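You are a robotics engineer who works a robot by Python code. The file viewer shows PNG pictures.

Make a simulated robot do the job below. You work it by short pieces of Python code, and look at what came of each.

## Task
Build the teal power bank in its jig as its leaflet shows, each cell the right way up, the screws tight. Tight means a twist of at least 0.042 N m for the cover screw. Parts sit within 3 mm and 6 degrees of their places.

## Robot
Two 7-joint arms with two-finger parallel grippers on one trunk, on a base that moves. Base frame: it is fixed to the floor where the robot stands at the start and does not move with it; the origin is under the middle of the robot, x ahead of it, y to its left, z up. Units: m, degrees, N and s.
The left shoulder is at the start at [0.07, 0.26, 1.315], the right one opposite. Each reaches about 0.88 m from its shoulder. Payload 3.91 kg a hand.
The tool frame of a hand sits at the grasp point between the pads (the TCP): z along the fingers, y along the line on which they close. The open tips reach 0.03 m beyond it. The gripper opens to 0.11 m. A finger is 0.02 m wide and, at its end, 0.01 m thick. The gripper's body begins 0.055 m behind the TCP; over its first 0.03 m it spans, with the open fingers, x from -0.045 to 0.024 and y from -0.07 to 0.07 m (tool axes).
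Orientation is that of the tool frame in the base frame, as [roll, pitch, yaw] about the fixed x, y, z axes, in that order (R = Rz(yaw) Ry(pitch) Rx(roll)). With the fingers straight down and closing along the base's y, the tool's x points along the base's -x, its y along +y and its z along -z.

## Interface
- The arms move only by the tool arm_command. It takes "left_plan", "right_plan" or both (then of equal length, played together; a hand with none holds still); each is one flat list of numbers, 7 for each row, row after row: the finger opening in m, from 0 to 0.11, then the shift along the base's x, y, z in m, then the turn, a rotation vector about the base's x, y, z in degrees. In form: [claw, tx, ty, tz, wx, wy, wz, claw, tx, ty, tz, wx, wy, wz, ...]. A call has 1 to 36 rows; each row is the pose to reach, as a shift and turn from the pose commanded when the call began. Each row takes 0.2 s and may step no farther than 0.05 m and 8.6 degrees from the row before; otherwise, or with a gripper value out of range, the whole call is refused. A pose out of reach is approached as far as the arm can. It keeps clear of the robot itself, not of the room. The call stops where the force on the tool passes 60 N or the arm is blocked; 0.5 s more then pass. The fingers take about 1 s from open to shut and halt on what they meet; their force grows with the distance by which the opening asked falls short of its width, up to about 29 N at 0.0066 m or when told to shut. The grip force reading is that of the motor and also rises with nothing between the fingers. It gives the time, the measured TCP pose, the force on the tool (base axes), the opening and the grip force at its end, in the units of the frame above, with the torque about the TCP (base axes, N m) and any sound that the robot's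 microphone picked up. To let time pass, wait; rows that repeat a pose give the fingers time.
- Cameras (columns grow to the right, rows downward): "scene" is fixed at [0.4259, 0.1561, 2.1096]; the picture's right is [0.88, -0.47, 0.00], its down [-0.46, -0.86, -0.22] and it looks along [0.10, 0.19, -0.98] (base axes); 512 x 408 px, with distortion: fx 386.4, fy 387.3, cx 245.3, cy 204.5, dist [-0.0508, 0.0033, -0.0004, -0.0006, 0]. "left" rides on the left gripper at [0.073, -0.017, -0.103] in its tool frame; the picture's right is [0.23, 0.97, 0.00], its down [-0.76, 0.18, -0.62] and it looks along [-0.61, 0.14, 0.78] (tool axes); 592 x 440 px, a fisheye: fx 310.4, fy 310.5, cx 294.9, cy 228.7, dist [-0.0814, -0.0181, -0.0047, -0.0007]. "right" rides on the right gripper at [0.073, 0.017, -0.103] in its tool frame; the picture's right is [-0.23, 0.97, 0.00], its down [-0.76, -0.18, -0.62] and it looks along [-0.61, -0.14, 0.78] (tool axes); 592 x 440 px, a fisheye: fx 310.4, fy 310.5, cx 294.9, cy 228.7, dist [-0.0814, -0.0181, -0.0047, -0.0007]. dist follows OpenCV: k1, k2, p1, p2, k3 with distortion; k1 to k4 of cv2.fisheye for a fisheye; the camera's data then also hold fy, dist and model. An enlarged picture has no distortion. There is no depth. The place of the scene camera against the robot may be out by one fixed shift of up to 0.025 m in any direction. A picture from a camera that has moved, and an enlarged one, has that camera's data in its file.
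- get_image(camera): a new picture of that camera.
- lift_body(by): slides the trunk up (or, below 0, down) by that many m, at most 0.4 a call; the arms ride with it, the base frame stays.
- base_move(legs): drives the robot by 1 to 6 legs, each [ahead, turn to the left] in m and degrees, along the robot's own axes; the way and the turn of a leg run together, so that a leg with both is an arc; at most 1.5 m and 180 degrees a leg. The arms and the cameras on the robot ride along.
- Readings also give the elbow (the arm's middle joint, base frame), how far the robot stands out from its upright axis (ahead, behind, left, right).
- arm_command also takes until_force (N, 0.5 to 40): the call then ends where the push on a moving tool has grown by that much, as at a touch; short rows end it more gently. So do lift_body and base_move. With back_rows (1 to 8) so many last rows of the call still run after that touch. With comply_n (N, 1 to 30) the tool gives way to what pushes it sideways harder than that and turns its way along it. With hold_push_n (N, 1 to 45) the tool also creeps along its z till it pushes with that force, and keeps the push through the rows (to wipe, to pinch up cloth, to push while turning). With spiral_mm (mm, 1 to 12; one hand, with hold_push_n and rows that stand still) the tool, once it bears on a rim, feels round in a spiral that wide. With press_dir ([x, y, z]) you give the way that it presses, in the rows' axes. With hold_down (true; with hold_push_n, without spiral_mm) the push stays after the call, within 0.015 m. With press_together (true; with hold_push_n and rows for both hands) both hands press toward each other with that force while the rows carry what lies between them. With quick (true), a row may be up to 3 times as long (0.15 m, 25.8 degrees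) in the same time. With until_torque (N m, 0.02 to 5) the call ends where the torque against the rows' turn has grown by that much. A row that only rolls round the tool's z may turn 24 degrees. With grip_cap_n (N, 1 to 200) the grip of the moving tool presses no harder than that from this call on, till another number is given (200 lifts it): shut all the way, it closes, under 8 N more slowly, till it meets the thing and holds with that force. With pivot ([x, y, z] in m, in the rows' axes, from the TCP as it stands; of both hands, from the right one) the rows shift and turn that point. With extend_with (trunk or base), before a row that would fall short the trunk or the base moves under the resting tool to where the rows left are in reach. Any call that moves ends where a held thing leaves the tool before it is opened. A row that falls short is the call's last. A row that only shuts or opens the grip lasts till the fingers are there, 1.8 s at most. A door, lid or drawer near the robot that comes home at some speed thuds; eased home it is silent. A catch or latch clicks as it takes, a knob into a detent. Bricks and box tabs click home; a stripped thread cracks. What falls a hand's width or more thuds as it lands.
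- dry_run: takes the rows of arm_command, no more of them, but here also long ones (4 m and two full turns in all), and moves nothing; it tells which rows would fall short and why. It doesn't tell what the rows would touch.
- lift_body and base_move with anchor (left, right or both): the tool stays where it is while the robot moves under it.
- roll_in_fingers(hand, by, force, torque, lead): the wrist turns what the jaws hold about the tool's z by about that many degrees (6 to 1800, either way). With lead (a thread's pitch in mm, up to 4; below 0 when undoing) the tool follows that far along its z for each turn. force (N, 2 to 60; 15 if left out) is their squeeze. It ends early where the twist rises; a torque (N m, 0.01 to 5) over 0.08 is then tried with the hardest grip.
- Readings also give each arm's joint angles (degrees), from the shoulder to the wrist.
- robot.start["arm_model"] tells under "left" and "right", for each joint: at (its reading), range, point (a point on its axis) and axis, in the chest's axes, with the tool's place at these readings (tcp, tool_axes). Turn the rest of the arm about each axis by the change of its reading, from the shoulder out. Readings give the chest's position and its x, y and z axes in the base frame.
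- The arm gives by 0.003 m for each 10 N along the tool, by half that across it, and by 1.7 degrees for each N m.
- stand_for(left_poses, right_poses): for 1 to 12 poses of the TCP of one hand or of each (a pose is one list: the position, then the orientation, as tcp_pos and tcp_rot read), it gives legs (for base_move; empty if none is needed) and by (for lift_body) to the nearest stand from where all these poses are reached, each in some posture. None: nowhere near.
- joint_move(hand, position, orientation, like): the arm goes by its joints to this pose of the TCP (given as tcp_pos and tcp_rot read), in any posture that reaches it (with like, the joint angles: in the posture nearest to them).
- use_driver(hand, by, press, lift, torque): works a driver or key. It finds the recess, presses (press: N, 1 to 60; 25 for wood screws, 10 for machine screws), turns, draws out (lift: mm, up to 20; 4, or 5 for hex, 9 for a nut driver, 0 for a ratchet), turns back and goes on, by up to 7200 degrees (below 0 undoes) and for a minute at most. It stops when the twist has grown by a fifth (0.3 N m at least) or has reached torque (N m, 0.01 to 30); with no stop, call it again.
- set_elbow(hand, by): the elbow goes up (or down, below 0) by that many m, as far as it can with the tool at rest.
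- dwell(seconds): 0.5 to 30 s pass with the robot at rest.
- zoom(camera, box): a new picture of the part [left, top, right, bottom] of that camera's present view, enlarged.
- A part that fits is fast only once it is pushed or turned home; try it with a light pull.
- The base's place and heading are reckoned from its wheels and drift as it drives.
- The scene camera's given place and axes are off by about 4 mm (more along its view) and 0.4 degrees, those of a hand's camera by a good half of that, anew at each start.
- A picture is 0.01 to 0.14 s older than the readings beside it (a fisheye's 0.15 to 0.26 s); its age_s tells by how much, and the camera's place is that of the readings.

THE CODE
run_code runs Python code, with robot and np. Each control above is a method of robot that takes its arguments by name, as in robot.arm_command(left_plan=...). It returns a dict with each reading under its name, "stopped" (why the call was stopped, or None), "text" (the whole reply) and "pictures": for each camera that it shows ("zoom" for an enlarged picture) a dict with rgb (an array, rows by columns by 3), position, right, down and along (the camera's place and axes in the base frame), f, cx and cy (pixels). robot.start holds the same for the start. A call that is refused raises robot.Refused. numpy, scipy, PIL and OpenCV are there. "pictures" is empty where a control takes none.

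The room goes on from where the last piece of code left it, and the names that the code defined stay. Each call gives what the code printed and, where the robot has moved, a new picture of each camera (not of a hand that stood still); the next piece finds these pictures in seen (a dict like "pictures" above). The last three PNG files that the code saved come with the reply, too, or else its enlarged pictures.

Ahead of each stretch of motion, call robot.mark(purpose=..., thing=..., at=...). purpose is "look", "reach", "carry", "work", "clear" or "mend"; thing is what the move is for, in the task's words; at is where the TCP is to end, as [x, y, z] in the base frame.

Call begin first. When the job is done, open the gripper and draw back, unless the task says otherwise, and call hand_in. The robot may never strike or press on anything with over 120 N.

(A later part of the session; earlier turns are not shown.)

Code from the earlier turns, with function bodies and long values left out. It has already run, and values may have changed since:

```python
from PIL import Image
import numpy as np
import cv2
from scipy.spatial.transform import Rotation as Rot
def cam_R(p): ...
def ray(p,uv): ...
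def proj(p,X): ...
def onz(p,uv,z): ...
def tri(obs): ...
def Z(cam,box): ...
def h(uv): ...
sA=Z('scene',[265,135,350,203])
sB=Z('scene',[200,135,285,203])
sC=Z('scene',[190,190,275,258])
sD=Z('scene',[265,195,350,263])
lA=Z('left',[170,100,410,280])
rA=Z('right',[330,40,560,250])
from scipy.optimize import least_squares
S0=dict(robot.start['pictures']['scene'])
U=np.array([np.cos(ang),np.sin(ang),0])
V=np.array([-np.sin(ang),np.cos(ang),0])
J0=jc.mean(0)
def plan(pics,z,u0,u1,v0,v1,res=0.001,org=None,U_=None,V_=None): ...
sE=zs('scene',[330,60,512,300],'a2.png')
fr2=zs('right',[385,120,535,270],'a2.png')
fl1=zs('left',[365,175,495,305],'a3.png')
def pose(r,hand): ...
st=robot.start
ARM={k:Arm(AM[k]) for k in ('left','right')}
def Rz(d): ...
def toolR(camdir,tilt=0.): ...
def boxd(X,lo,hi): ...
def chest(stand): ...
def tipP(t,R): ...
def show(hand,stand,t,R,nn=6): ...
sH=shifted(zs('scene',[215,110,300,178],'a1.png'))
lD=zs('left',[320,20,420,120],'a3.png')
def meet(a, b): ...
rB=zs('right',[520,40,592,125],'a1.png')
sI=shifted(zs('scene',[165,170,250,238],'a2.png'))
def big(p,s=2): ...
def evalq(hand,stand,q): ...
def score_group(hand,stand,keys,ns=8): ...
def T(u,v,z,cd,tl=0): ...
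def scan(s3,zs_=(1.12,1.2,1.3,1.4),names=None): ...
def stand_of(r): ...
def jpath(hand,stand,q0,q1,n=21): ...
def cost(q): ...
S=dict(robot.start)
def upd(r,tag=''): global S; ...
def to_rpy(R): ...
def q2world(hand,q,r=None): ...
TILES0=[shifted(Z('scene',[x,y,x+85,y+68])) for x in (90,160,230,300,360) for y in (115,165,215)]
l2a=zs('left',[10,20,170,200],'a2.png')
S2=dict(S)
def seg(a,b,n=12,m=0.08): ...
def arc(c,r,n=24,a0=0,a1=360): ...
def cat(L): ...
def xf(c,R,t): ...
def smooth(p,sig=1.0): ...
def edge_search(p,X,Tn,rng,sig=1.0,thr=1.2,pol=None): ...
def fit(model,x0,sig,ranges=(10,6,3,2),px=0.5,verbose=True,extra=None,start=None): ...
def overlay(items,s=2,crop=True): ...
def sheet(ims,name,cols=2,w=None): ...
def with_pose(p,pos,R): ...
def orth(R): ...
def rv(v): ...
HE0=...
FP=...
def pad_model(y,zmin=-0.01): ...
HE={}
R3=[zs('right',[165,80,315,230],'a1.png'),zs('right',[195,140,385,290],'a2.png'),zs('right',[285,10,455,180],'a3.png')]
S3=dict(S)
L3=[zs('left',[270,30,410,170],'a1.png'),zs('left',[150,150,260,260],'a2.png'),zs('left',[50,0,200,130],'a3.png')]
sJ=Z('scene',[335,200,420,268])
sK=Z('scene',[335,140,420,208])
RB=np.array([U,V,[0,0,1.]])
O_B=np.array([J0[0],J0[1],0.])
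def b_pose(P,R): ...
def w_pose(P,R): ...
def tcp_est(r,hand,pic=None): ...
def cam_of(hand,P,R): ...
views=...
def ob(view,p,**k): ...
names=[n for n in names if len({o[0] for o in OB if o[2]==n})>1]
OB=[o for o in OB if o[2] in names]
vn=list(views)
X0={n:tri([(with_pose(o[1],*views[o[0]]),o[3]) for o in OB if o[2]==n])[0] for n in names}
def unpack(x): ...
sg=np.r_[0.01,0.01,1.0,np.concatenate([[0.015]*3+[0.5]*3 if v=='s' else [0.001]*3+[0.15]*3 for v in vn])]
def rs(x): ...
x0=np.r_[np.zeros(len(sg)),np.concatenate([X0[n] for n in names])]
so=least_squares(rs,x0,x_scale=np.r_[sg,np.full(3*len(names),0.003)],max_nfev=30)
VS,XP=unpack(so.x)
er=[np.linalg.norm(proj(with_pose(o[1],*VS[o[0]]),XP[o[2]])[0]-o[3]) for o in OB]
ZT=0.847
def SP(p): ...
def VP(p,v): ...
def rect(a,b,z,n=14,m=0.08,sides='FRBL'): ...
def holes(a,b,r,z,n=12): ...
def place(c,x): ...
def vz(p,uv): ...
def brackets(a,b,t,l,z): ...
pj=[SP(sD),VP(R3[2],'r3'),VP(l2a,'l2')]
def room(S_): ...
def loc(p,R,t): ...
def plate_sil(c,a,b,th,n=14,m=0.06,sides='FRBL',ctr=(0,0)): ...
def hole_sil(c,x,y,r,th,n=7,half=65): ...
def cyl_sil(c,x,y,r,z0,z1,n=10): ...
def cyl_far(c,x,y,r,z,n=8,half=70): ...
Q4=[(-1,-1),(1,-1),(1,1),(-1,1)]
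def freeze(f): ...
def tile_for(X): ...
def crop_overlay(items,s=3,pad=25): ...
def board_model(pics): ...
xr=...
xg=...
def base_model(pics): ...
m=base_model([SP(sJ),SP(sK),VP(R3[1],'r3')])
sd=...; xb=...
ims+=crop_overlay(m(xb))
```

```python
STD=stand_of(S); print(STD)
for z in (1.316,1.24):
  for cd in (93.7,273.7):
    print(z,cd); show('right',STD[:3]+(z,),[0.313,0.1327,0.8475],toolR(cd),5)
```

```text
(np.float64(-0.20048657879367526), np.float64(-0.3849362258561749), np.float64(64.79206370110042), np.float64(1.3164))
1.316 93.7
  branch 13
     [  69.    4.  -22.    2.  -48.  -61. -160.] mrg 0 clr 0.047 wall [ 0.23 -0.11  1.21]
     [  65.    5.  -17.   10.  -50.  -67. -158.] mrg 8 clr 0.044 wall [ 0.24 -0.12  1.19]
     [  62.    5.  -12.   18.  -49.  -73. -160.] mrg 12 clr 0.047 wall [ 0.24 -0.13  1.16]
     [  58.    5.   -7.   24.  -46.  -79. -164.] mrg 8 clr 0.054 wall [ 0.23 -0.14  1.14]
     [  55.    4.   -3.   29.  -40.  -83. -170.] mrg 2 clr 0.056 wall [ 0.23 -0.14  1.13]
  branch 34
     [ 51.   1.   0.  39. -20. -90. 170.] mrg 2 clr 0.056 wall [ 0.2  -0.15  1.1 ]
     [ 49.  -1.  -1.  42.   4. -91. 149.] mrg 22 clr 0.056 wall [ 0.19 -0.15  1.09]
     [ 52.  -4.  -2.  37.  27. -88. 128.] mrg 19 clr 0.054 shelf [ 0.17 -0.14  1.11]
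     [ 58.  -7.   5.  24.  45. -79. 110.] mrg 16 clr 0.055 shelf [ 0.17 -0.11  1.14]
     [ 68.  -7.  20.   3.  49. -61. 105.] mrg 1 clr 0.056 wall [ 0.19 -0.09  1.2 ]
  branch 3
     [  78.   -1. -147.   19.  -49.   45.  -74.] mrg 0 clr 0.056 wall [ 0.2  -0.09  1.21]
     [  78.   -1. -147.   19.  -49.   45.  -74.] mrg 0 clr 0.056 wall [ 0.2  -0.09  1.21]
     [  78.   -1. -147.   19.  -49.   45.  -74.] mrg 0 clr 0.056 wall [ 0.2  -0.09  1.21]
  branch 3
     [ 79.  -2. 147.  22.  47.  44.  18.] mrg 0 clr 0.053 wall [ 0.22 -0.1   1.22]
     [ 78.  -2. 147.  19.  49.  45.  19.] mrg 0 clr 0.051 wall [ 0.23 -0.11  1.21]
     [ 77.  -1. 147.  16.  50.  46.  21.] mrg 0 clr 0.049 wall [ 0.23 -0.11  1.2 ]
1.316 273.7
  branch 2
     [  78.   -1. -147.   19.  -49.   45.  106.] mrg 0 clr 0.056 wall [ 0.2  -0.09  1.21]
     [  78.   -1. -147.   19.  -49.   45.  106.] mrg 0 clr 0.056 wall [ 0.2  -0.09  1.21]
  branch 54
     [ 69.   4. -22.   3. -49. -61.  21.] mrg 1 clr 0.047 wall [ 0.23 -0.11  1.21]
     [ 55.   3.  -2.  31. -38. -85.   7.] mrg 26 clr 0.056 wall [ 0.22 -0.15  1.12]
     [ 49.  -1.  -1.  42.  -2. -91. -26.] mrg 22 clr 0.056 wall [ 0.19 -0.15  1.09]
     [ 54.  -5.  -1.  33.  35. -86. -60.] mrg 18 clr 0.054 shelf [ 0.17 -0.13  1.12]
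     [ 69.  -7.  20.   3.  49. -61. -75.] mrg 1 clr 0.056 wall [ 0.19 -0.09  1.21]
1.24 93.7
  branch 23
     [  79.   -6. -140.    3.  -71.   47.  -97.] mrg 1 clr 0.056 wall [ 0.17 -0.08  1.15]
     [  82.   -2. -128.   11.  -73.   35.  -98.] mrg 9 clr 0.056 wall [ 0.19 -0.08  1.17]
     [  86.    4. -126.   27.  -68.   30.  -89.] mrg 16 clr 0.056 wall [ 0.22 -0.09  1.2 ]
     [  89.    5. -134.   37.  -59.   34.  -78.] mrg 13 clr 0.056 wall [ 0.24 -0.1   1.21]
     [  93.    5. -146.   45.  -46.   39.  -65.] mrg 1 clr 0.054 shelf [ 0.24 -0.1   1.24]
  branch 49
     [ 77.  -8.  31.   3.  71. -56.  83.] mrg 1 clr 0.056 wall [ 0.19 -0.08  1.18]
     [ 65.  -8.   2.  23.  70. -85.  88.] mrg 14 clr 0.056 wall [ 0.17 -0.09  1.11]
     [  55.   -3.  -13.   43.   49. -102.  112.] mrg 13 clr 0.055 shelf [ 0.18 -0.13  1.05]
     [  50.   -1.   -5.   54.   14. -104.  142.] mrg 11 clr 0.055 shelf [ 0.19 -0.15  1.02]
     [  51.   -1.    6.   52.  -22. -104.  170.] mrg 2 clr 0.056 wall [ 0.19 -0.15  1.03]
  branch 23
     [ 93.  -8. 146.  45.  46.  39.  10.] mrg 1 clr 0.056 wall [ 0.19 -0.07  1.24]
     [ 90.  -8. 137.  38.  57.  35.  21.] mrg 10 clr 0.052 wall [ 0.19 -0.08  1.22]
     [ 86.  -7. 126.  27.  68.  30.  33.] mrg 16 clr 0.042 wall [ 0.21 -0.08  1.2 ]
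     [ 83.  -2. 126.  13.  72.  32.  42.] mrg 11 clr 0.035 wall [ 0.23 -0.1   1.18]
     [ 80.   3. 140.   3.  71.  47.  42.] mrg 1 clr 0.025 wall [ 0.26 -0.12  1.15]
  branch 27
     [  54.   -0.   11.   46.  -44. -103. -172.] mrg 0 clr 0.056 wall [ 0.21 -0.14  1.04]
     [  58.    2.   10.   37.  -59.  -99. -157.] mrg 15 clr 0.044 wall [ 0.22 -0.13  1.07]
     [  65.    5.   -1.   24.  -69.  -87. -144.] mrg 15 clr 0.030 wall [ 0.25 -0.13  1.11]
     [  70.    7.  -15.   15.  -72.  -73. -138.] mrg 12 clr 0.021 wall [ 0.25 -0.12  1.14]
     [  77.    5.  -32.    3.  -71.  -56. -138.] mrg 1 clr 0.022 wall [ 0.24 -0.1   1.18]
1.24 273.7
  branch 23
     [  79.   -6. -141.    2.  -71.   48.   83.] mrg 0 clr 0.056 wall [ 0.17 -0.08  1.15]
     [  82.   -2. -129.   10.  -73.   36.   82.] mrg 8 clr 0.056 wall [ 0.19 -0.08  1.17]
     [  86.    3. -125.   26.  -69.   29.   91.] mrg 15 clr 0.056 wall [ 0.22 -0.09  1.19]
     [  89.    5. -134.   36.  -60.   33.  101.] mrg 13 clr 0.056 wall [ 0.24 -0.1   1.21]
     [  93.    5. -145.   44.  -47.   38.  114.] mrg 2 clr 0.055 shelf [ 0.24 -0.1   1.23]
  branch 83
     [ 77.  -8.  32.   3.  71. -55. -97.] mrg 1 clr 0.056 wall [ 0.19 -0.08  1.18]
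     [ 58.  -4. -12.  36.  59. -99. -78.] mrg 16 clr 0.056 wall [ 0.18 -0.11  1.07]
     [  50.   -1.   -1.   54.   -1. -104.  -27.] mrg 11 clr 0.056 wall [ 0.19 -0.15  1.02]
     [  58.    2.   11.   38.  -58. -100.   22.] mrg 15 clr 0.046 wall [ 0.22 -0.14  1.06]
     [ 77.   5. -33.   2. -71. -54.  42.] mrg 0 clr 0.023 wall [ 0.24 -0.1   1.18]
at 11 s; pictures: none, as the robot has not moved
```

```python
from scipy.interpolate import PchipInterpolator
CMD={}; GRIP={'left':0.11,'right':0.11}
def resync(hand,pic=None): CMD[hand]=tcp_est(S,hand,pic)
resync('right',R3[0]); resync('left',L3[0])
def tip(hand): P,R=CMD[hand]; return P+0.03*R[:,2]
def W(t,R,g=None): return (tipP(t,R),R,g)
def path(hand,wps,v=0.035,w=7.5,rnd=0.025,start=None,g0=None,nmin=1,ease=True):
    """wps: (P,R,grip) in bench axes. Corners are rounded over about rnd m. Returns the list of (P,R,grip) per row."""
    P0,R0=start or CMD[hand]; g=GRIP[hand] if g0 is None else g0
    D=[(P0,R0,g)]; s=[0.]
    for P,R,gg in wps:
        Pa,Ra,ga=D[-1]; gg=ga if gg is None else gg
        rvv=Rot.from_matrix(R@Ra.T).as_rotvec(); L=max(np.linalg.norm(P-Pa)/v,np.degrees(np.linalg.norm(rvv))/w,1e-3); n=max(2,int(L*20))
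        s0_=s[-1]
        for t in np.linspace(0,1,n+1)[1:]:
            D.append((Pa+(P-Pa)*t,Rot.from_rotvec(rvv*t).as_matrix()@Ra,ga+(gg-ga)*t)); s.append(s0_+L*t)
    s=np.array(s); Ltot=s[-1]; PP=np.array([d[0] for d in D]); QQ=np.array([Rot.from_matrix(d[1]).as_quat() for d in D]); GG=np.array([d[2] for d in D])
    for i in range(1,len(QQ)):
        if QQ[i]@QQ[i-1]<0: QQ[i]*=-1
    A=np.c_[PP,QQ,GG]
    def at(x): return np.array([np.interp(x,s,A[:,k]) for k in range(8)]).T
    e=min(1.5,Ltot/2) if ease else 0.; N=max(nmin,int(np.ceil(Ltot+e-1e-6))); tt=np.linspace(0,1,400); e_=min(0.5,e/max(N,1)+1e-6)
    vel=np.minimum(1,np.minimum(tt,1-tt)/e_+1e-9); cs=np.r_[0,np.cumsum((vel[1:]+vel[:-1])/2)]; cs/=cs[-1]
    out=[]
    for k in range(1,N+1):
        x=np.interp(k/N,tt,cs)*Ltot; hw=min(rnd/v,x,Ltot-x)
        a=at(x+np.linspace(-hw,hw,9)).mean(0) if k<N else A[-1]
        out.append((a[:3],Rot.from_quat(a[3:7]).as_matrix(),float(a[7])))
    return out
def rows_of(hand,rows):
    P0,R0=CMD[hand]; out=[]
    for P,R,g in rows: out+=[float(np.clip(g,0,0.11))]+(RB.T@(P-P0)).tolist()+np.degrees(RB.T@Rot.from_matrix(R@R0.T).as_rotvec()).tolist()
    return out
def simulate(hand,rows,q=None,stand=None,show_=True,null=None):
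    stand=stand or stand_of(S); c,Rc=chest(stand); A=ARM[hand]; q=np.array(S[hand+'_joint angles'] if q is None else q,float); ev=[]
    for P,R,g in rows:
        q,e=A.ik(Rc.T@(P-c),Rc.T@R,q,25); ev.append((q,e)+evalq(hand,stand,q))
    w=min(range(len(ev)),key=lambda i:ev[i][3]); m=min(range(len(ev)),key=lambda i:ev[i][2])
    if show_: print('%s sim %d rows: err %.4f, margin %.0f (row %d), clear %.3f %s (row %d), end'%(hand,len(rows),max(a[1] for a in ev),ev[m][2],m,ev[w][3],ev[w][4],w),q.round(0),ev[-1][5].round(2))
    return ev
def brief(r,hands):
    for hd in hands:
        P,R=b_pose(*pose(r,hd)); Pc,Rc=CMD[hd]; q=r[hd+'_joint angles']; ev=evalq(hd,stand_of(r),q)
        print('%s tip'%hd,((P+0.03*R[:,2])*1000).round(1),'off',((P-Pc)*1000).round(1),np.degrees(Rot.from_matrix(R@Rc.T).as_rotvec()).round(1),'w %.1f grip %.1f'%(r[hd+'_width']*1000,r[hd+'_grip_force']),'F',(RB@r[hd+'_ft_force']).round(1),'M',(RB@r[hd+'_moment']).round(2))
        print('   q',np.round(q).astype(int).tolist(),'elbow',ev[3].round(2),'clear %.3f %s'%ev[1:3],'trunk %.3f'%r['chest position'][2])
    std=('time','left_','right_','trunk travel','robot x','stands out','chest ')
    ex=[l for l in r['text'].split('\n') if not l.startswith(std) or 'mean' in l]
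    print('   t',r.get('time'),'stopped:',r['stopped'],ex)
def go(left=None,right=None,quiet=False,**kw):
    pl={k:list(v) for k,v in (('left',left),('right',right)) if v is not None}; n=max(len(v) for v in pl.values())
    for v in pl.values(): v+= [v[-1]]*(n-len(v))
    r=upd(robot.arm_command(**{k+'_plan':rows_of(k,v) for k,v in pl.items()},**kw),'go')
    for k,v in pl.items():
        GRIP[k]=v[-1][2]
        if r['stopped'] or 'short' in r['text'] or any(a in kw for a in ('hold_push_n','comply_n')): resync(k,r['pictures'].get(k))
        else: CMD[k]=(v[-1][0],v[-1][1])
    if not quiet: brief(r,pl)
    return r
def dry(hand,rows): t=robot.dry_run(**{hand+'_plan':rows_of(hand,rows)})['text']; print(hand,'dry:',t); return 'every row' in t
def mark(purpose,thing,P): robot.mark(purpose=purpose,thing=thing,at=(RB.T@np.array(P)+O_B).tolist())
def lift(by,**kw):
    z0=S['chest position'][2]; r=upd(robot.lift_body(by=by,**kw),'lift')
    for hd in CMD:
        if kw.get('anchor') not in (hd,'both'): CMD[hd]=(CMD[hd][0]+[0,0,by],CMD[hd][1])
    brief(r,('left','right')); return r
Rb=toolR(93.7)
mark('reach','base plate with posts',tipP([0.3131,0.1327,0.848],Rb))
lift(-0.10)
rows=path('right',[W([0.30,0.075,0.968],Rb,0.09),W([0.3131,0.1327,0.89],Rb,0.09)],w=8.2)
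ev=simulate('right',rows); dry('right',rows)
for e in ev[::3]: print(e[0].round(0),round(e[3],3),e[4],e[5].round(2))
```

```text
left tip [-185.8   43.2  919.3] off [-0.7  1.8 -0.4] [-0.  -0.1  0. ] w 110.1 grip 0.1 F [-0.1 -0.3  0.4] M [-0.01  0.04  0.  ]
   q [112, 20, -123, 131, -57, 0, -50] elbow [-0.36  0.14  1.34] clear 0.102 leaf trunk 1.218
right tip [  82.5  -27.5 1062.2] off [ 0.  -0.3  1. ] [-0.1 -0.1 -0.1] w 110.1 grip 0.0 F [-0.4 -0.4  0.2] M [ 0.01 -0.   -0.02]
   q [121, 16, -104, 115, -73, 24, -171] elbow [ 0.27 -0.17  1.4 ] clear 0.103 wall trunk 1.218
   t 12.6 stopped: None []
right sim 23 rows: err 0.0000, margin 3 (row 0), clear 0.028 shelf (row 20), end [  93.    6. -123.   33.  -73.   28.  -88.] [ 0.24 -0.1   1.22]
right dry: every row is in reach
[ 120.   16. -104.  115.  -73.   24. -169.] 0.101 wall [ 0.27 -0.17  1.4 ]
[ 118.   19. -106.  110.  -74.   22. -153.] 0.085 wall [ 0.29 -0.18  1.38]
[ 115.   21. -108.  105.  -76.   21. -137.] 0.071 wall [ 0.3  -0.18  1.36]
[ 112.   22. -109.   98.  -77.   19. -121.] 0.06 wall [ 0.31 -0.18  1.35]
[ 110.   23. -110.   90.  -78.   18. -105.] 0.054 wall [ 0.32 -0.18  1.33]
[ 107.   23. -110.   81.  -79.   17.  -90.] 0.052 wall [ 0.32 -0.17  1.31]
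[ 103.   22. -110.   69.  -80.   17.  -76.] 0.056 wall [ 0.32 -0.16  1.29]
[  95.    9. -119.   40.  -74.   25.  -86.] 0.038 shelf [ 0.25 -0.11  1.23]
at 13 s; pictures: scene, right, left
```

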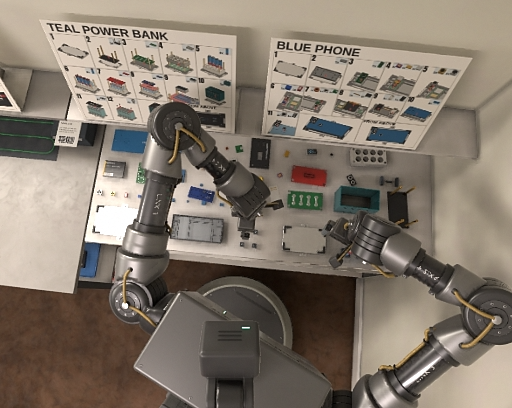

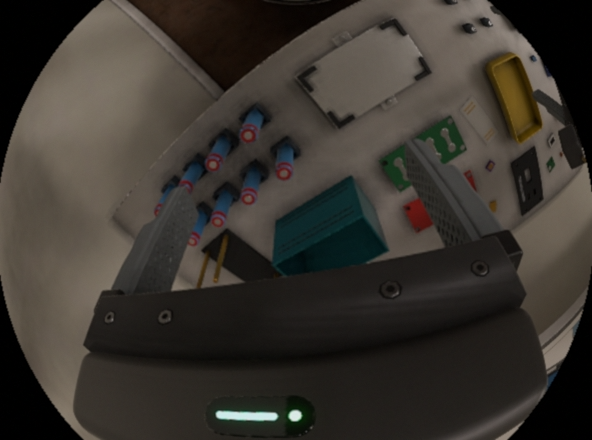

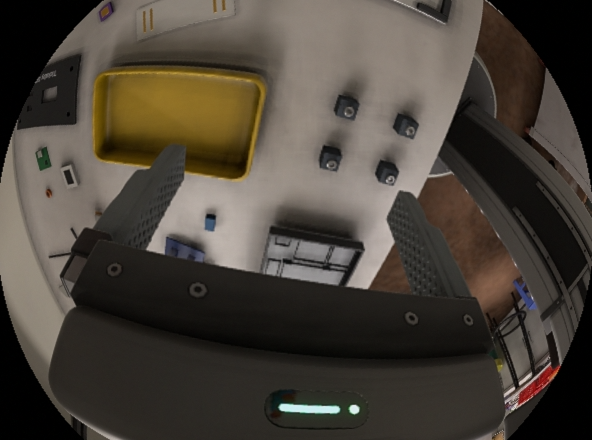

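```python
rows=path('right',[W([0.311,0.078,0.968],Rb,0.09),W([0.3131,0.1327,0.885],Rb,0.09)],w=8.2)
ev=simulate('right',rows)
r=go(right=rows)
```

```text
right sim 23 rows: err 0.0000, margin 3 (row 0), clear 0.028 shelf (row 20), end [  92.    6. -123.   33.  -73.   28.  -89.] [ 0.24 -0.1   1.22]
right tip [312.1 133.5 886.1] off [-1.   0.9  1.1] [-0.2  0.1 -0. ] w 90.3 grip 0.0 F [ 0.5 -0.2  0.2] M [-0.03  0.01  0.04]
   q [95, 7, -130, 40, -66, 33, -81] elbow [ 0.25 -0.1   1.23] clear 0.053 shelf trunk 1.216
   t 17.7 stopped: None ["right joints allow a turn about the tool's z of: [280.0, -110.0]"]
at 18 s; pictures: scene, right
```

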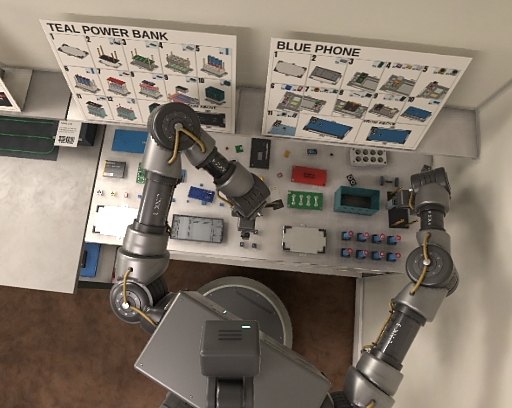

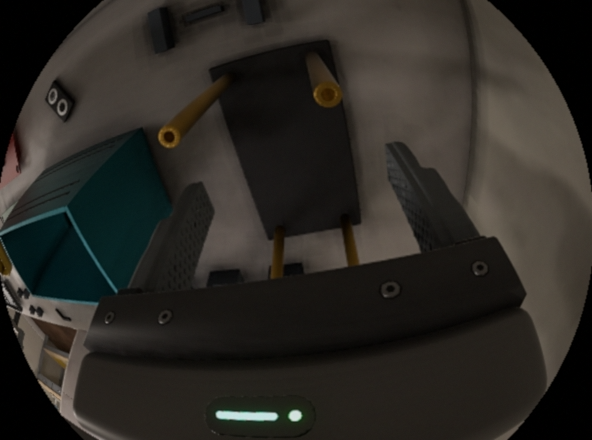

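```python
def HZ(hand,box):
    p=Z(hand,box); smooth(p); p['tool']=CMD[hand]; p['hand']=hand; return with_pose(p,*cam_of(hand,*CMD[hand]))
def RAW(hand):
    p=dict(robot.start['pictures'][hand]); return with_pose(p,*cam_of(hand,*CMD[hand]))
def HZat(hand,X,pad=8,minw=98):
    uv=proj(RAW(hand),X); lo=uv.min(0)-pad; hi=uv.max(0)+pad; c=(lo+hi)/2; w=np.maximum(hi-lo,minw*0.5)/2
    box=[max(0,c[0]-w[0]),max(0,c[1]-w[1]),min(592,c[0]+w[0]),min(440,c[1]+w[1])]
    return HZ(hand,[int(round(b)) for b in box])
def padpics(hand,w):
    P,R=CMD[hand]; return [HZat(hand,P+pad_model(s*w/2,-0.005)[0]@R.T,14) for s in (-1,1)]
FP2={'right':[(0.1101,FP['right']),(S['right_width'],padpics('right',S['right_width']))],'left':[(0.1101,FP['left'])]}
def pad_model2(y,dy,dx,dz,zmin=-0.008):
    y=y+np.sign(y)*dy
    return cat([seg([-0.01,y,0.03-dz],[0.01,y,0.03-dz],14,0.1),seg([-0.01+dx,y,0.028],[-0.01+dx,y,zmin],18,0.02)])
def he_model(hd):
    def model(x):
        pos=x[:3]; R=rv(x[3:6])@HE0[hd][1]; out=[]
        for w,pp in FP2[hd]:
            for s,p in zip((-1,1),pp): out.append((with_pose(p,pos,R),pad_model2(s*w/2,x[6],0.0002,0.0002)))
        return out
    return model
x,sd=fit(he_model('right'),np.r_[HE0['right'][0],0,0,0,0.0002],[0.003]*3+[0.25]*3+[0.0005],ranges=(8,5,3,2),start=[0.0698,0.0168,-0.1002,0.19,0.21,-0.12,0]); print(x,sd)
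pb=HZ('right',[140,30,380,270]); pb2=HZ('right',[145,55,355,165]); pb3=HZ('right',[250,185,375,280])
def base_model2(pics,top=True):
    def model(x):
        R=rv([x[4],x[5],0])@Rz(x[3]); t=x[:3]; out=[]
        for p in pics:
            c=loc(p,R,t); out.append((p,xf(cat([plate_sil(c,0.062,0.033,x[8],n=20)]+[cyl_sil(c,sx*0.053,sy*0.022,x[6],0.012,x[7]-0.004,14) for sx,sy in Q4]+[cyl_far(c,sx*0.053,sy*0.022,x[6],x[7]) for sx,sy in Q4]),R,t)))
        return out
    return model
m=base_model2([pb,pb2,pb3]); xb,sd=fit(m,[0.3131,0.1327,0.850,93.7,0,0,0.0032,0.0868,0.003],[0.003,0.003,0.003,1,0.3,0.3,0.0003,0.001,0.0005],ranges=(14,8,4,2,2)); print(xb*1000,sd*1000)
sheet(overlay(m(xb),1),'a1.png',3)
```

```text
fit: 123/128 edges, median |res| 0.07 px, inliers 98%
[ 0.0707  0.0172 -0.1013  0.2377  0.1504 -0.047   0.0003] [0.0002 0.0002 0.0003 0.055  0.0954 0.0588 0.0001]
fit: 330/672 edges, median |res| 0.33 px, inliers 82%
[  312.2026   131.1227   850.6184 93821.7533   152.2189    69.0123     3.3262    85.0779     3.2784] [ 0.0253  0.0343  0.1005 22.3211 39.0054 39.7159  0.0166  0.2065  0.4416]
at 18 s; pictures: a1.png
```

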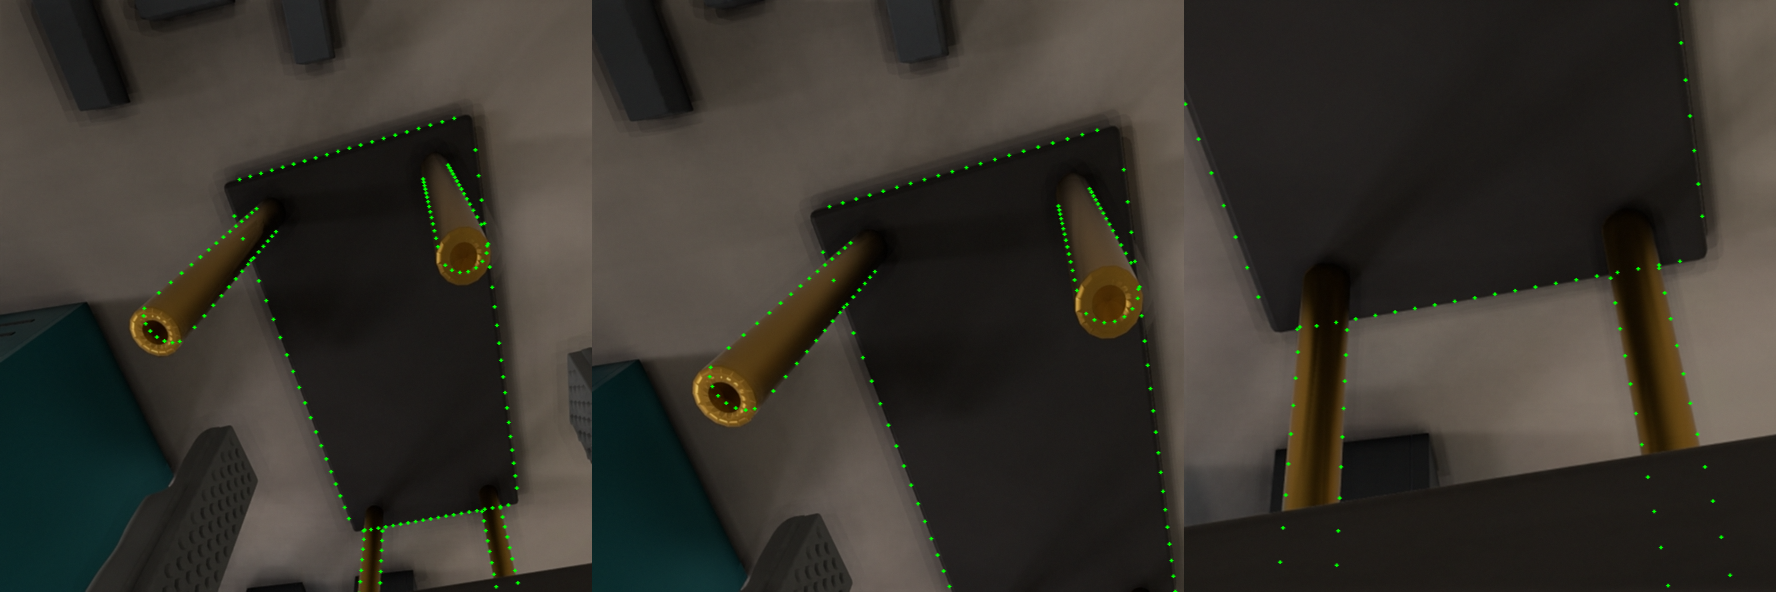

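```python
HE['right']=(x[:3].copy(),rv(x[3:6])@HE0['right'][1])
xl,sd=fit(he_model('left'),np.r_[HE0['left'][0],0,0,0,0.0003],[0.003]*3+[0.25]*3+[0.00005],ranges=(8,5,3,2),start=[0.0745,-0.0163,-0.1035,0.08,0.15,-0.15,0.0003]); print(xl,sd)
HE['left']=(xl[:3].copy(),rv(xl[3:6])@HE0['left'][1])
def repose(p): return with_pose(p,*cam_of(p['hand'],*p['tool']))
m=base_model2([repose(p) for p in (pb,pb2,pb3)]); xb,sd=fit(m,[0.3122,0.132,0.8516,93.8,0,0,0.0033,0.0878,0.003],[0.003,0.003,0.003,1,0.3,0.3,0.0003,0.001,0.0003],ranges=(8,4,2,2)); print(xb*1000,sd*1000)
sheet(overlay(m(xb),1),'a1.png',3)
```

```text
fit: 64/64 edges, median |res| 0.06 px, inliers 95%
[ 0.0746 -0.0163 -0.1036  0.0878  0.1496 -0.1649  0.0003] [0.0003 0.0004 0.0002 0.0932 0.1346 0.0944 0.    ]
fit: 343/672 edges, median |res| 0.35 px, inliers 85%
[  312.327    131.8748   851.9575 93723.4607    59.4243  -163.0602     3.4892    86.341      2.9699] [ 0.0255  0.0313  0.086  21.2121 36.8245 33.8535  0.0158  0.1573  0.2875]
at 18 s; pictures: a1.png
```

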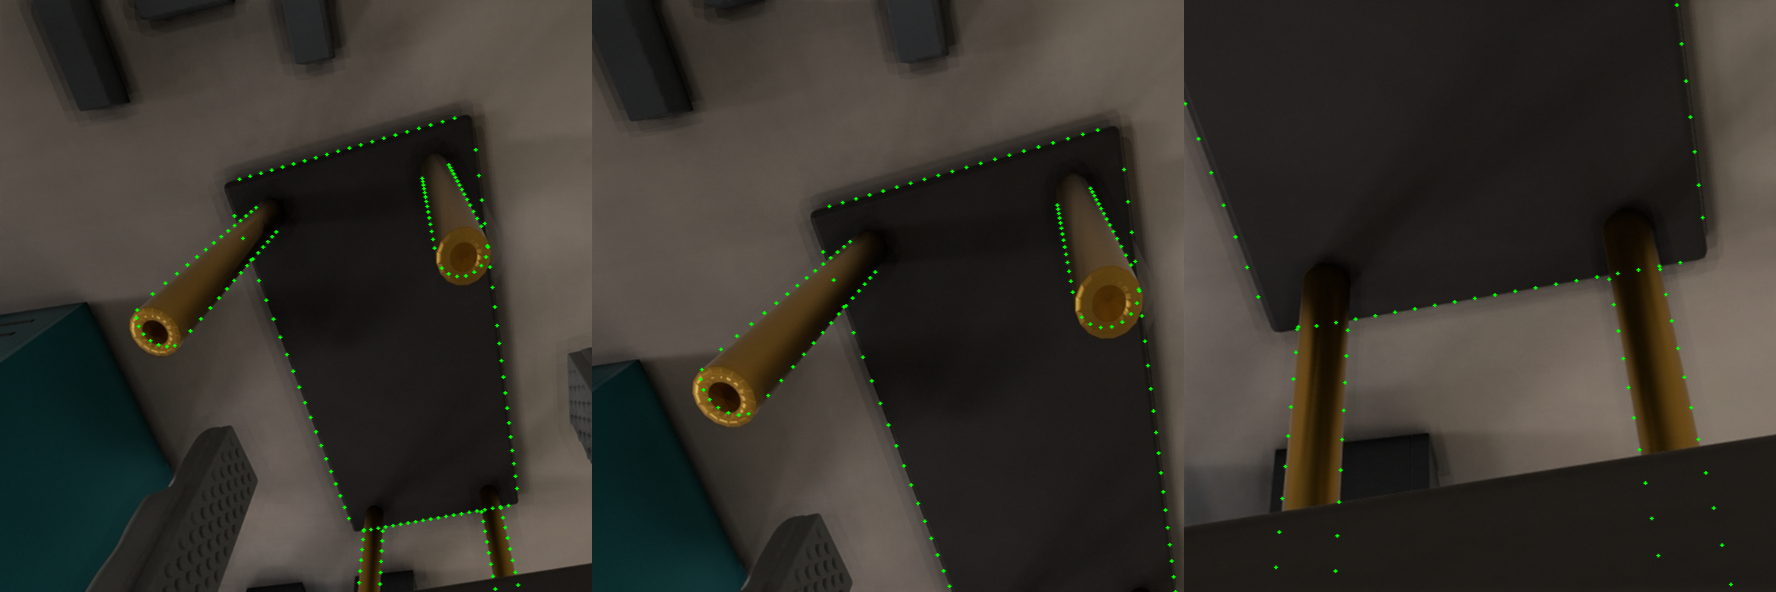

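```python
m=base_model2([repose(p) for p in (pb,pb2,pb3)]); xb,sd=fit(m,[0.3122,0.132,0.851,93.8,0,0,0.0035,0.0895,0.003],[0.003,0.003,0.003,1,0.3,0.3,0.0003,0.002,0.0003],ranges=(8,4,2,2)); print(xb*1000,sd*1000)
sheet(overlay(m(xb),1),'a1.png',3)
Rb=toolR(93.75)
r=go(right=path('right',[W([0.3123,0.132,0.854],Rb,0.078)],v=0.015))
r=go(right=path('right',[W([0.3123,0.132,0.843],Rb,0.078)],v=0.0012,ease=False),until_force=3)
```

```text
fit: 359/672 edges, median |res| 0.45 px, inliers 79%
[  312.338    131.8669   852.0482 93754.4714   204.4027  -113.745      3.4186    89.0911     3.0365] [ 0.0265  0.0324  0.094  21.1678 35.3151 32.3958  0.0172  0.1613  0.2886]
right tip [311.9 131.2 854.8] off [-0.3 -0.9  0.8] [ 0.2  0.2 -0.1] w 83.1 grip 0.0 F [ 0.9 -0.6 -0.4] M [ 0.01  0.01 -0.03]
   q [92, 7, -130, 40, -64, 31, -80] elbow [ 0.25 -0.1   1.21] clear 0.055 wall trunk 1.216
   t 19.3 stopped: None ["right joints allow a turn about the tool's z of: [270.0, -110.0]"]
right tip [312.3 131.3 849.7] off [-0.5 -0.2 -0.6] [-0.  0.  0.] w 78.2 grip 0.3 F [0.3 0.7 0.5] M [ 0.02 -0.02  0.  ]
   q [92, 7, -130, 39, -64, 31, -80] elbow [ 0.25 -0.1   1.21] clear 0.055 wall trunk 1.216
   t 21.1 stopped: stopped in row 6 (right hand): the force on the tool changed by as much as was asked; the commanded pose now lies on the row's line, as far along as the tool got ["right joints allow a turn about the tool's z of: [270.0, -110.0]", "stopped in row 6 (right hand): the force on the tool changed by as much as was asked; the commanded pose now lies on the row's line, as far along as the tool got"]
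at 21 s; pictures: scene, right, a1.png
```

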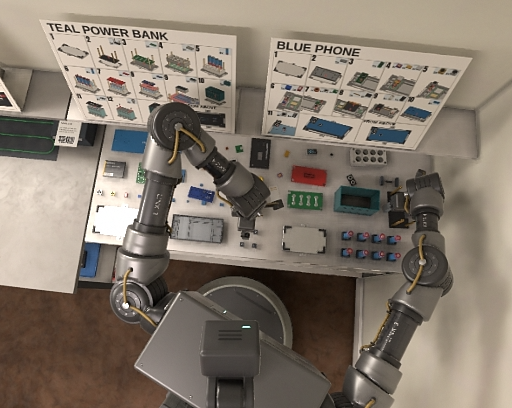

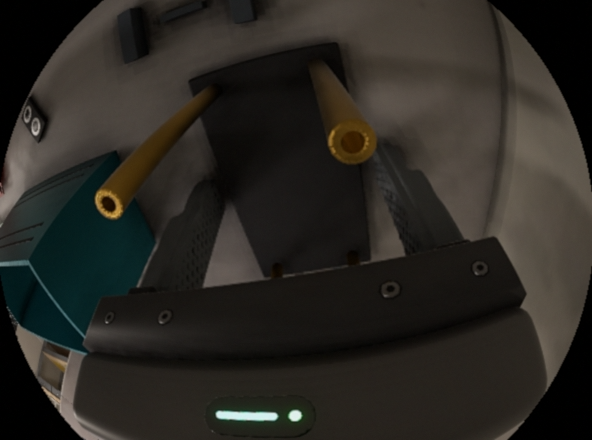

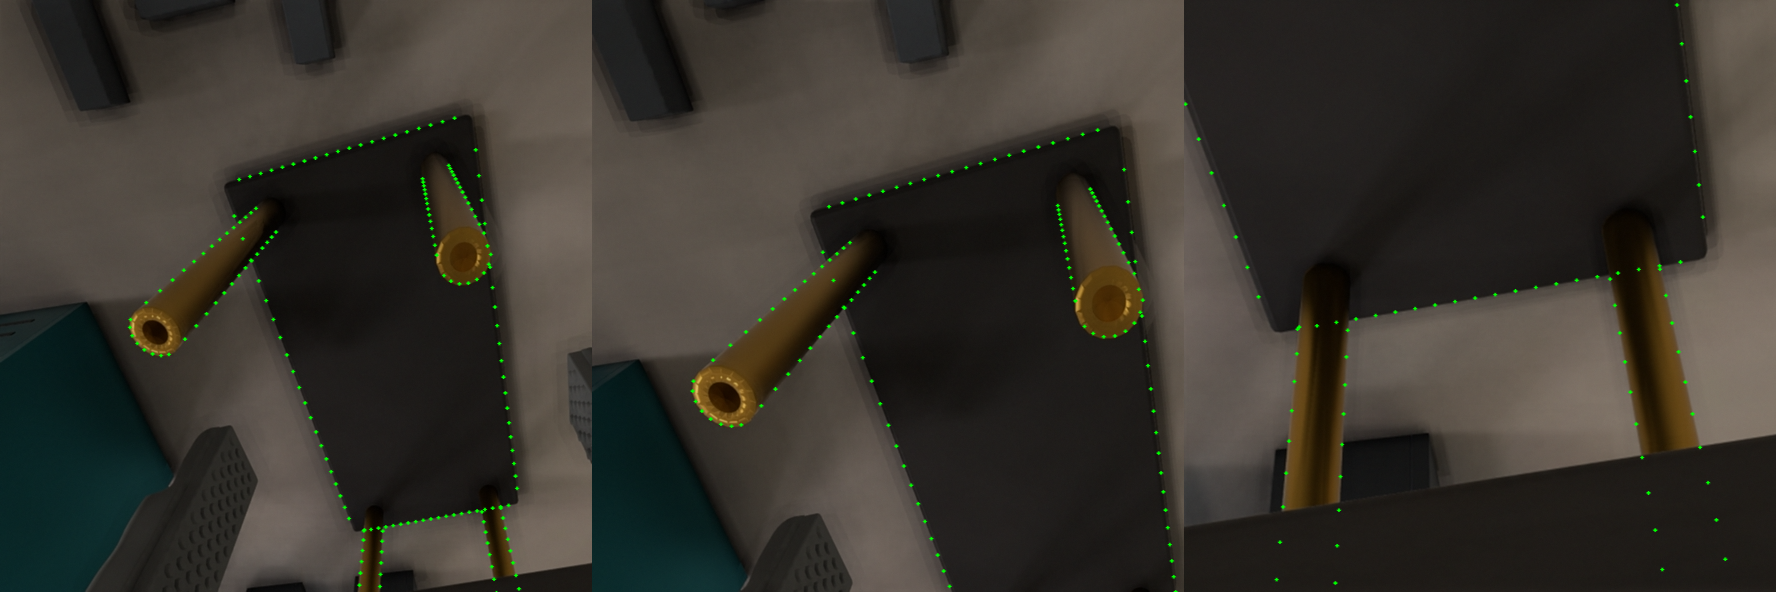

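```python
pc=[HZ('right',[80,30,390,290]),HZ('right',[90,40,230,230]),HZ('right',[290,35,400,175])]
m=base_model2(pc); xb2,sd=fit(m,[0.3123,0.132,0.852,93.8,0,0,0.0034,0.089,0.003],[0.003,0.003,0.003,1,0.3,0.3,0.0003,0.002,0.0003],ranges=(14,8,4,2,2)); print(xb2*1000,sd*1000,tip('right'))
sheet(overlay(m(xb2),1),'a1.png',3)
def grip(hand,g,dz=0.,n=1,**kw):
    P,R=CMD[hand]; return go(**{hand:[(P+[0,0,dz],R,g)]*n},**kw)
r=grip('right',0.0,dz=0.0002)
```

```text
fit: 261/672 edges, median |res| 0.34 px, inliers 83%
[  312.2539   131.1377   852.5063 93565.2022    53.4984    15.1247     3.4992    88.9014     2.762 ] [ 0.042   0.0452  0.1335 36.72   34.2377 26.9157  0.0118  0.155   0.2921] [0.3129 0.1316 0.8503]
right tip [312.1 130.8 849.8] off [-0.8 -0.8 -0.7] [-0.  -0.1 -0.1] w 65.4 grip 28.9 F [-0.3 -0.2  0.2] M [ 0.02 -0.03 -0.02]
   q [92, 7, -130, 39, -64, 31, -80] elbow [ 0.25 -0.1   1.21] clear 0.056 wall trunk 1.216
   t 22.1 stopped: None ["right joints allow a turn about the tool's z of: [270.0, -110.0]"]
at 22 s; pictures: scene, right, a1.png
```

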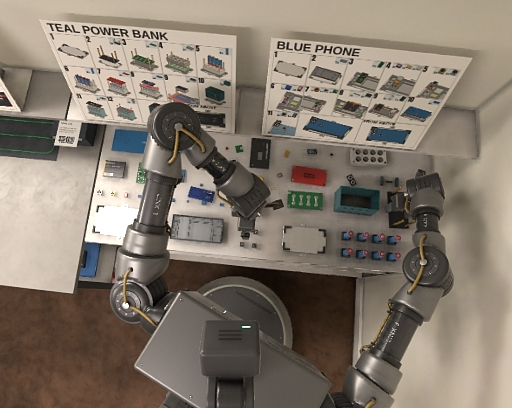

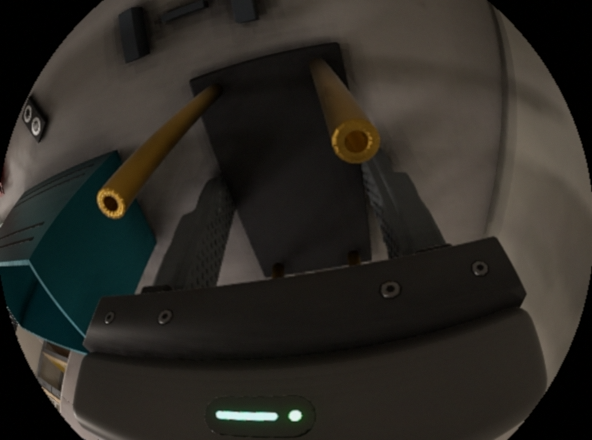

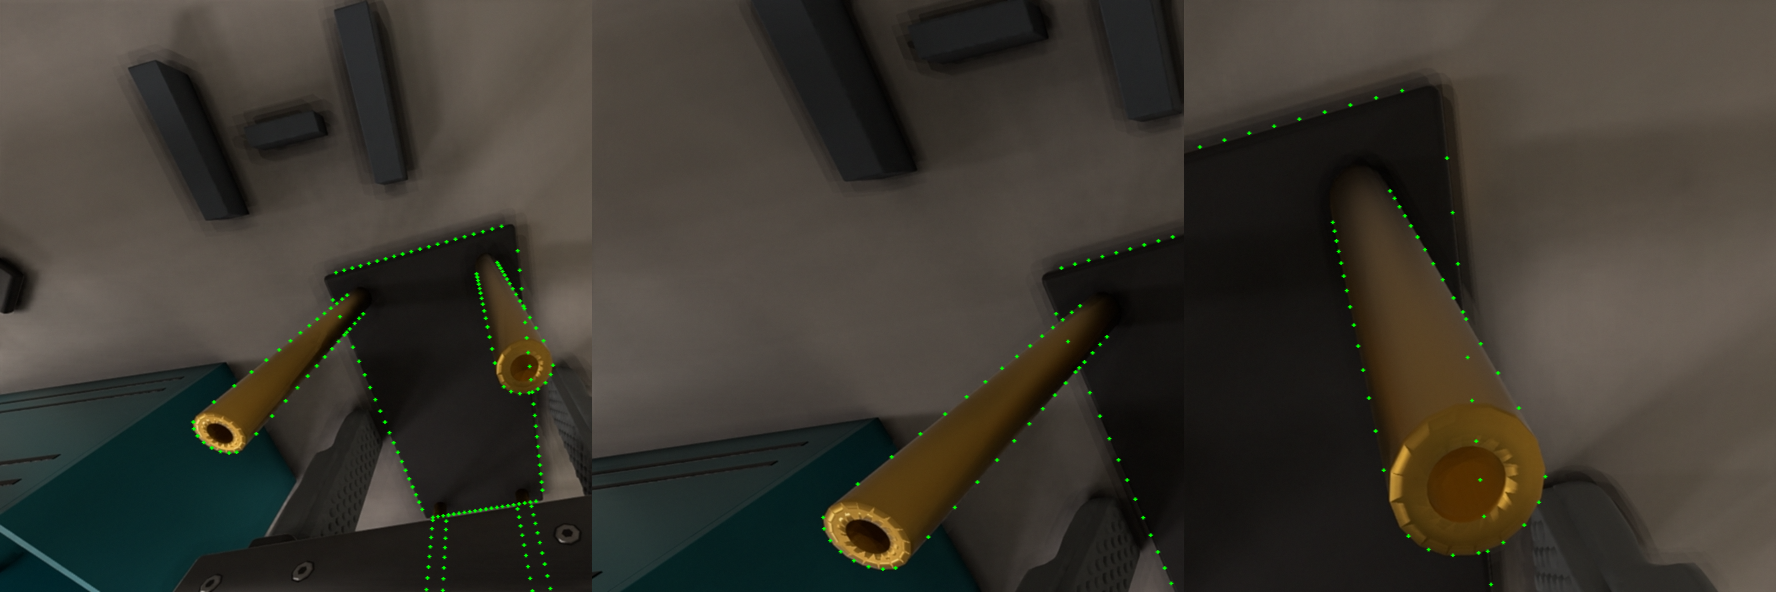

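```python
JIG=np.array([0.0048,0.0022])
R180=toolR(180)
rowsR=path('right',[W([0.313,0.125,0.905],Rb),W([0.30,0.07,0.955],toolR(105)),W([0.05,0.003,0.95],R180),W([JIG[0],JIG[1],0.905],R180),W([JIG[0],JIG[1],0.868],R180)],v=0.03,rnd=0.015)
rowsL=path('left',[W([-0.17,0.13,0.925],toolR(1),0.072)],v=0.012)
simulate('right',rowsR); simulate('left',rowsL); dry('right',rowsR)
mark('carry','base plate with posts',tipP([JIG[0],JIG[1],0.853],R180))
r=go(left=rowsL,right=rowsR)
```

```text
right sim 20 rows: err 0.0000, margin 13 (row 4), clear 0.029 shelf (row 2), end [ 101.   -1. -117.  105.  -61.    4. -102.] [ 0.2  -0.08  1.27]
left sim 9 rows: err 0.0000, margin 13 (row 0), clear 0.058 shelf (row 8), end [ 113.   23. -126.  114.  -58.    9.  -67.] [-0.38  0.15  1.34]
right dry: every row is in reach
left tip [-170.8  131.7  923.5] off [-0.9  1.6 -1.5] [ 0.1 -0.2 -0. ] w 72.0 grip 0.1 F [-0.2  1.   0.7] M [ 0.02  0.   -0.01]
   q [113, 23, -126, 114, -57, 9, -67] elbow [-0.38  0.15  1.34] clear 0.057 shelf trunk 1.216
right tip [  3.2   2.9 867.6] off [-1.7  0.7 -0.4] [-0.  -0.3 -0. ] w 65.4 grip 28.8 F [ 0.3 -0.1 -1.3] M [0.   0.01 0.02]
   q [102, -1, -118, 105, -61, 4, -101] elbow [ 0.19 -0.08  1.28] clear 0.105 bench trunk 1.216
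   t 26.5 stopped: None ["left joints allow a turn about the tool's z of: [110.0, -240.0]", "right joints allow a turn about the tool's z of: [270.0, -80.0]"]
at 27 s; pictures: scene, right, left
```

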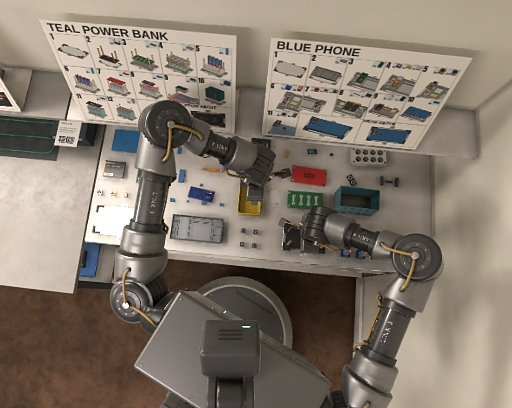

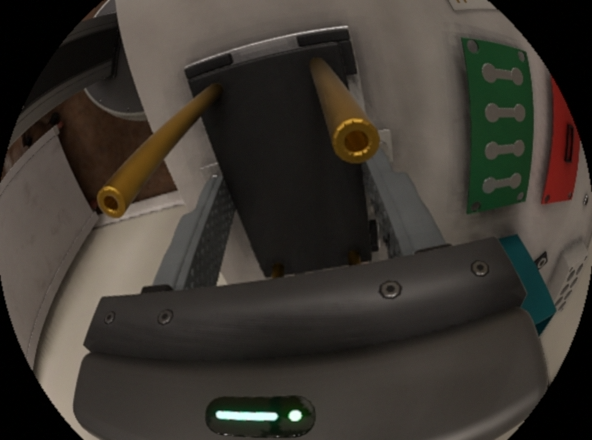

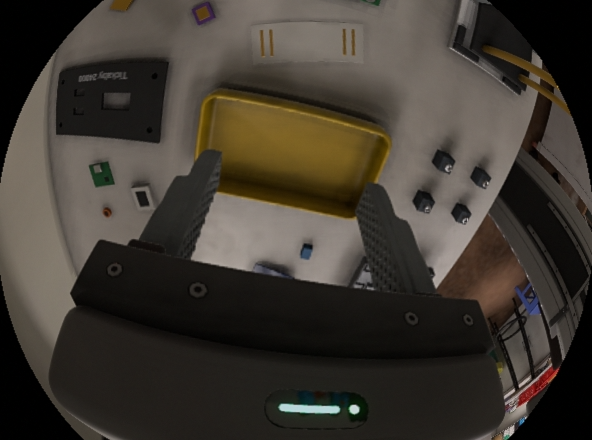

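```python
FP2['left'].append((S['left_width'],padpics('left',S['left_width'])))
xl,sd=fit(he_model('left'),np.r_[HE0['left'][0],0,0,0,0.0003],[0.003]*3+[0.25]*3+[0.0002],ranges=(8,5,3,2),start=xl); print(xl,sd)
HE['left']=(xl[:3].copy(),rv(xl[3:6])@HE0['left'][1])
def save(p,name,s=2): Image.fromarray(big(p,s)).save(name)
pa=HZ('right',[170,15,370,135]); pr=HZ('right',[300,140,420,290]); pl=HZ('left',[440,0,560,110]); pg=HZ('right',[450,30,550,225]); pw=HZ('right',[90,20,400,290])
save(pa,'a1.png'); save(pr,'a2.png'); save(pl,'a3.png')
```

```text
fit: 127/128 edges, median |res| 0.22 px, inliers 83%
[ 0.075  -0.0164 -0.1045  0.0785  0.1583 -0.0545  0.0007] [0.0003 0.0002 0.0002 0.0511 0.1292 0.0569 0.    ]
at 27 s; pictures: a1.png, a2.png, a3.png
```

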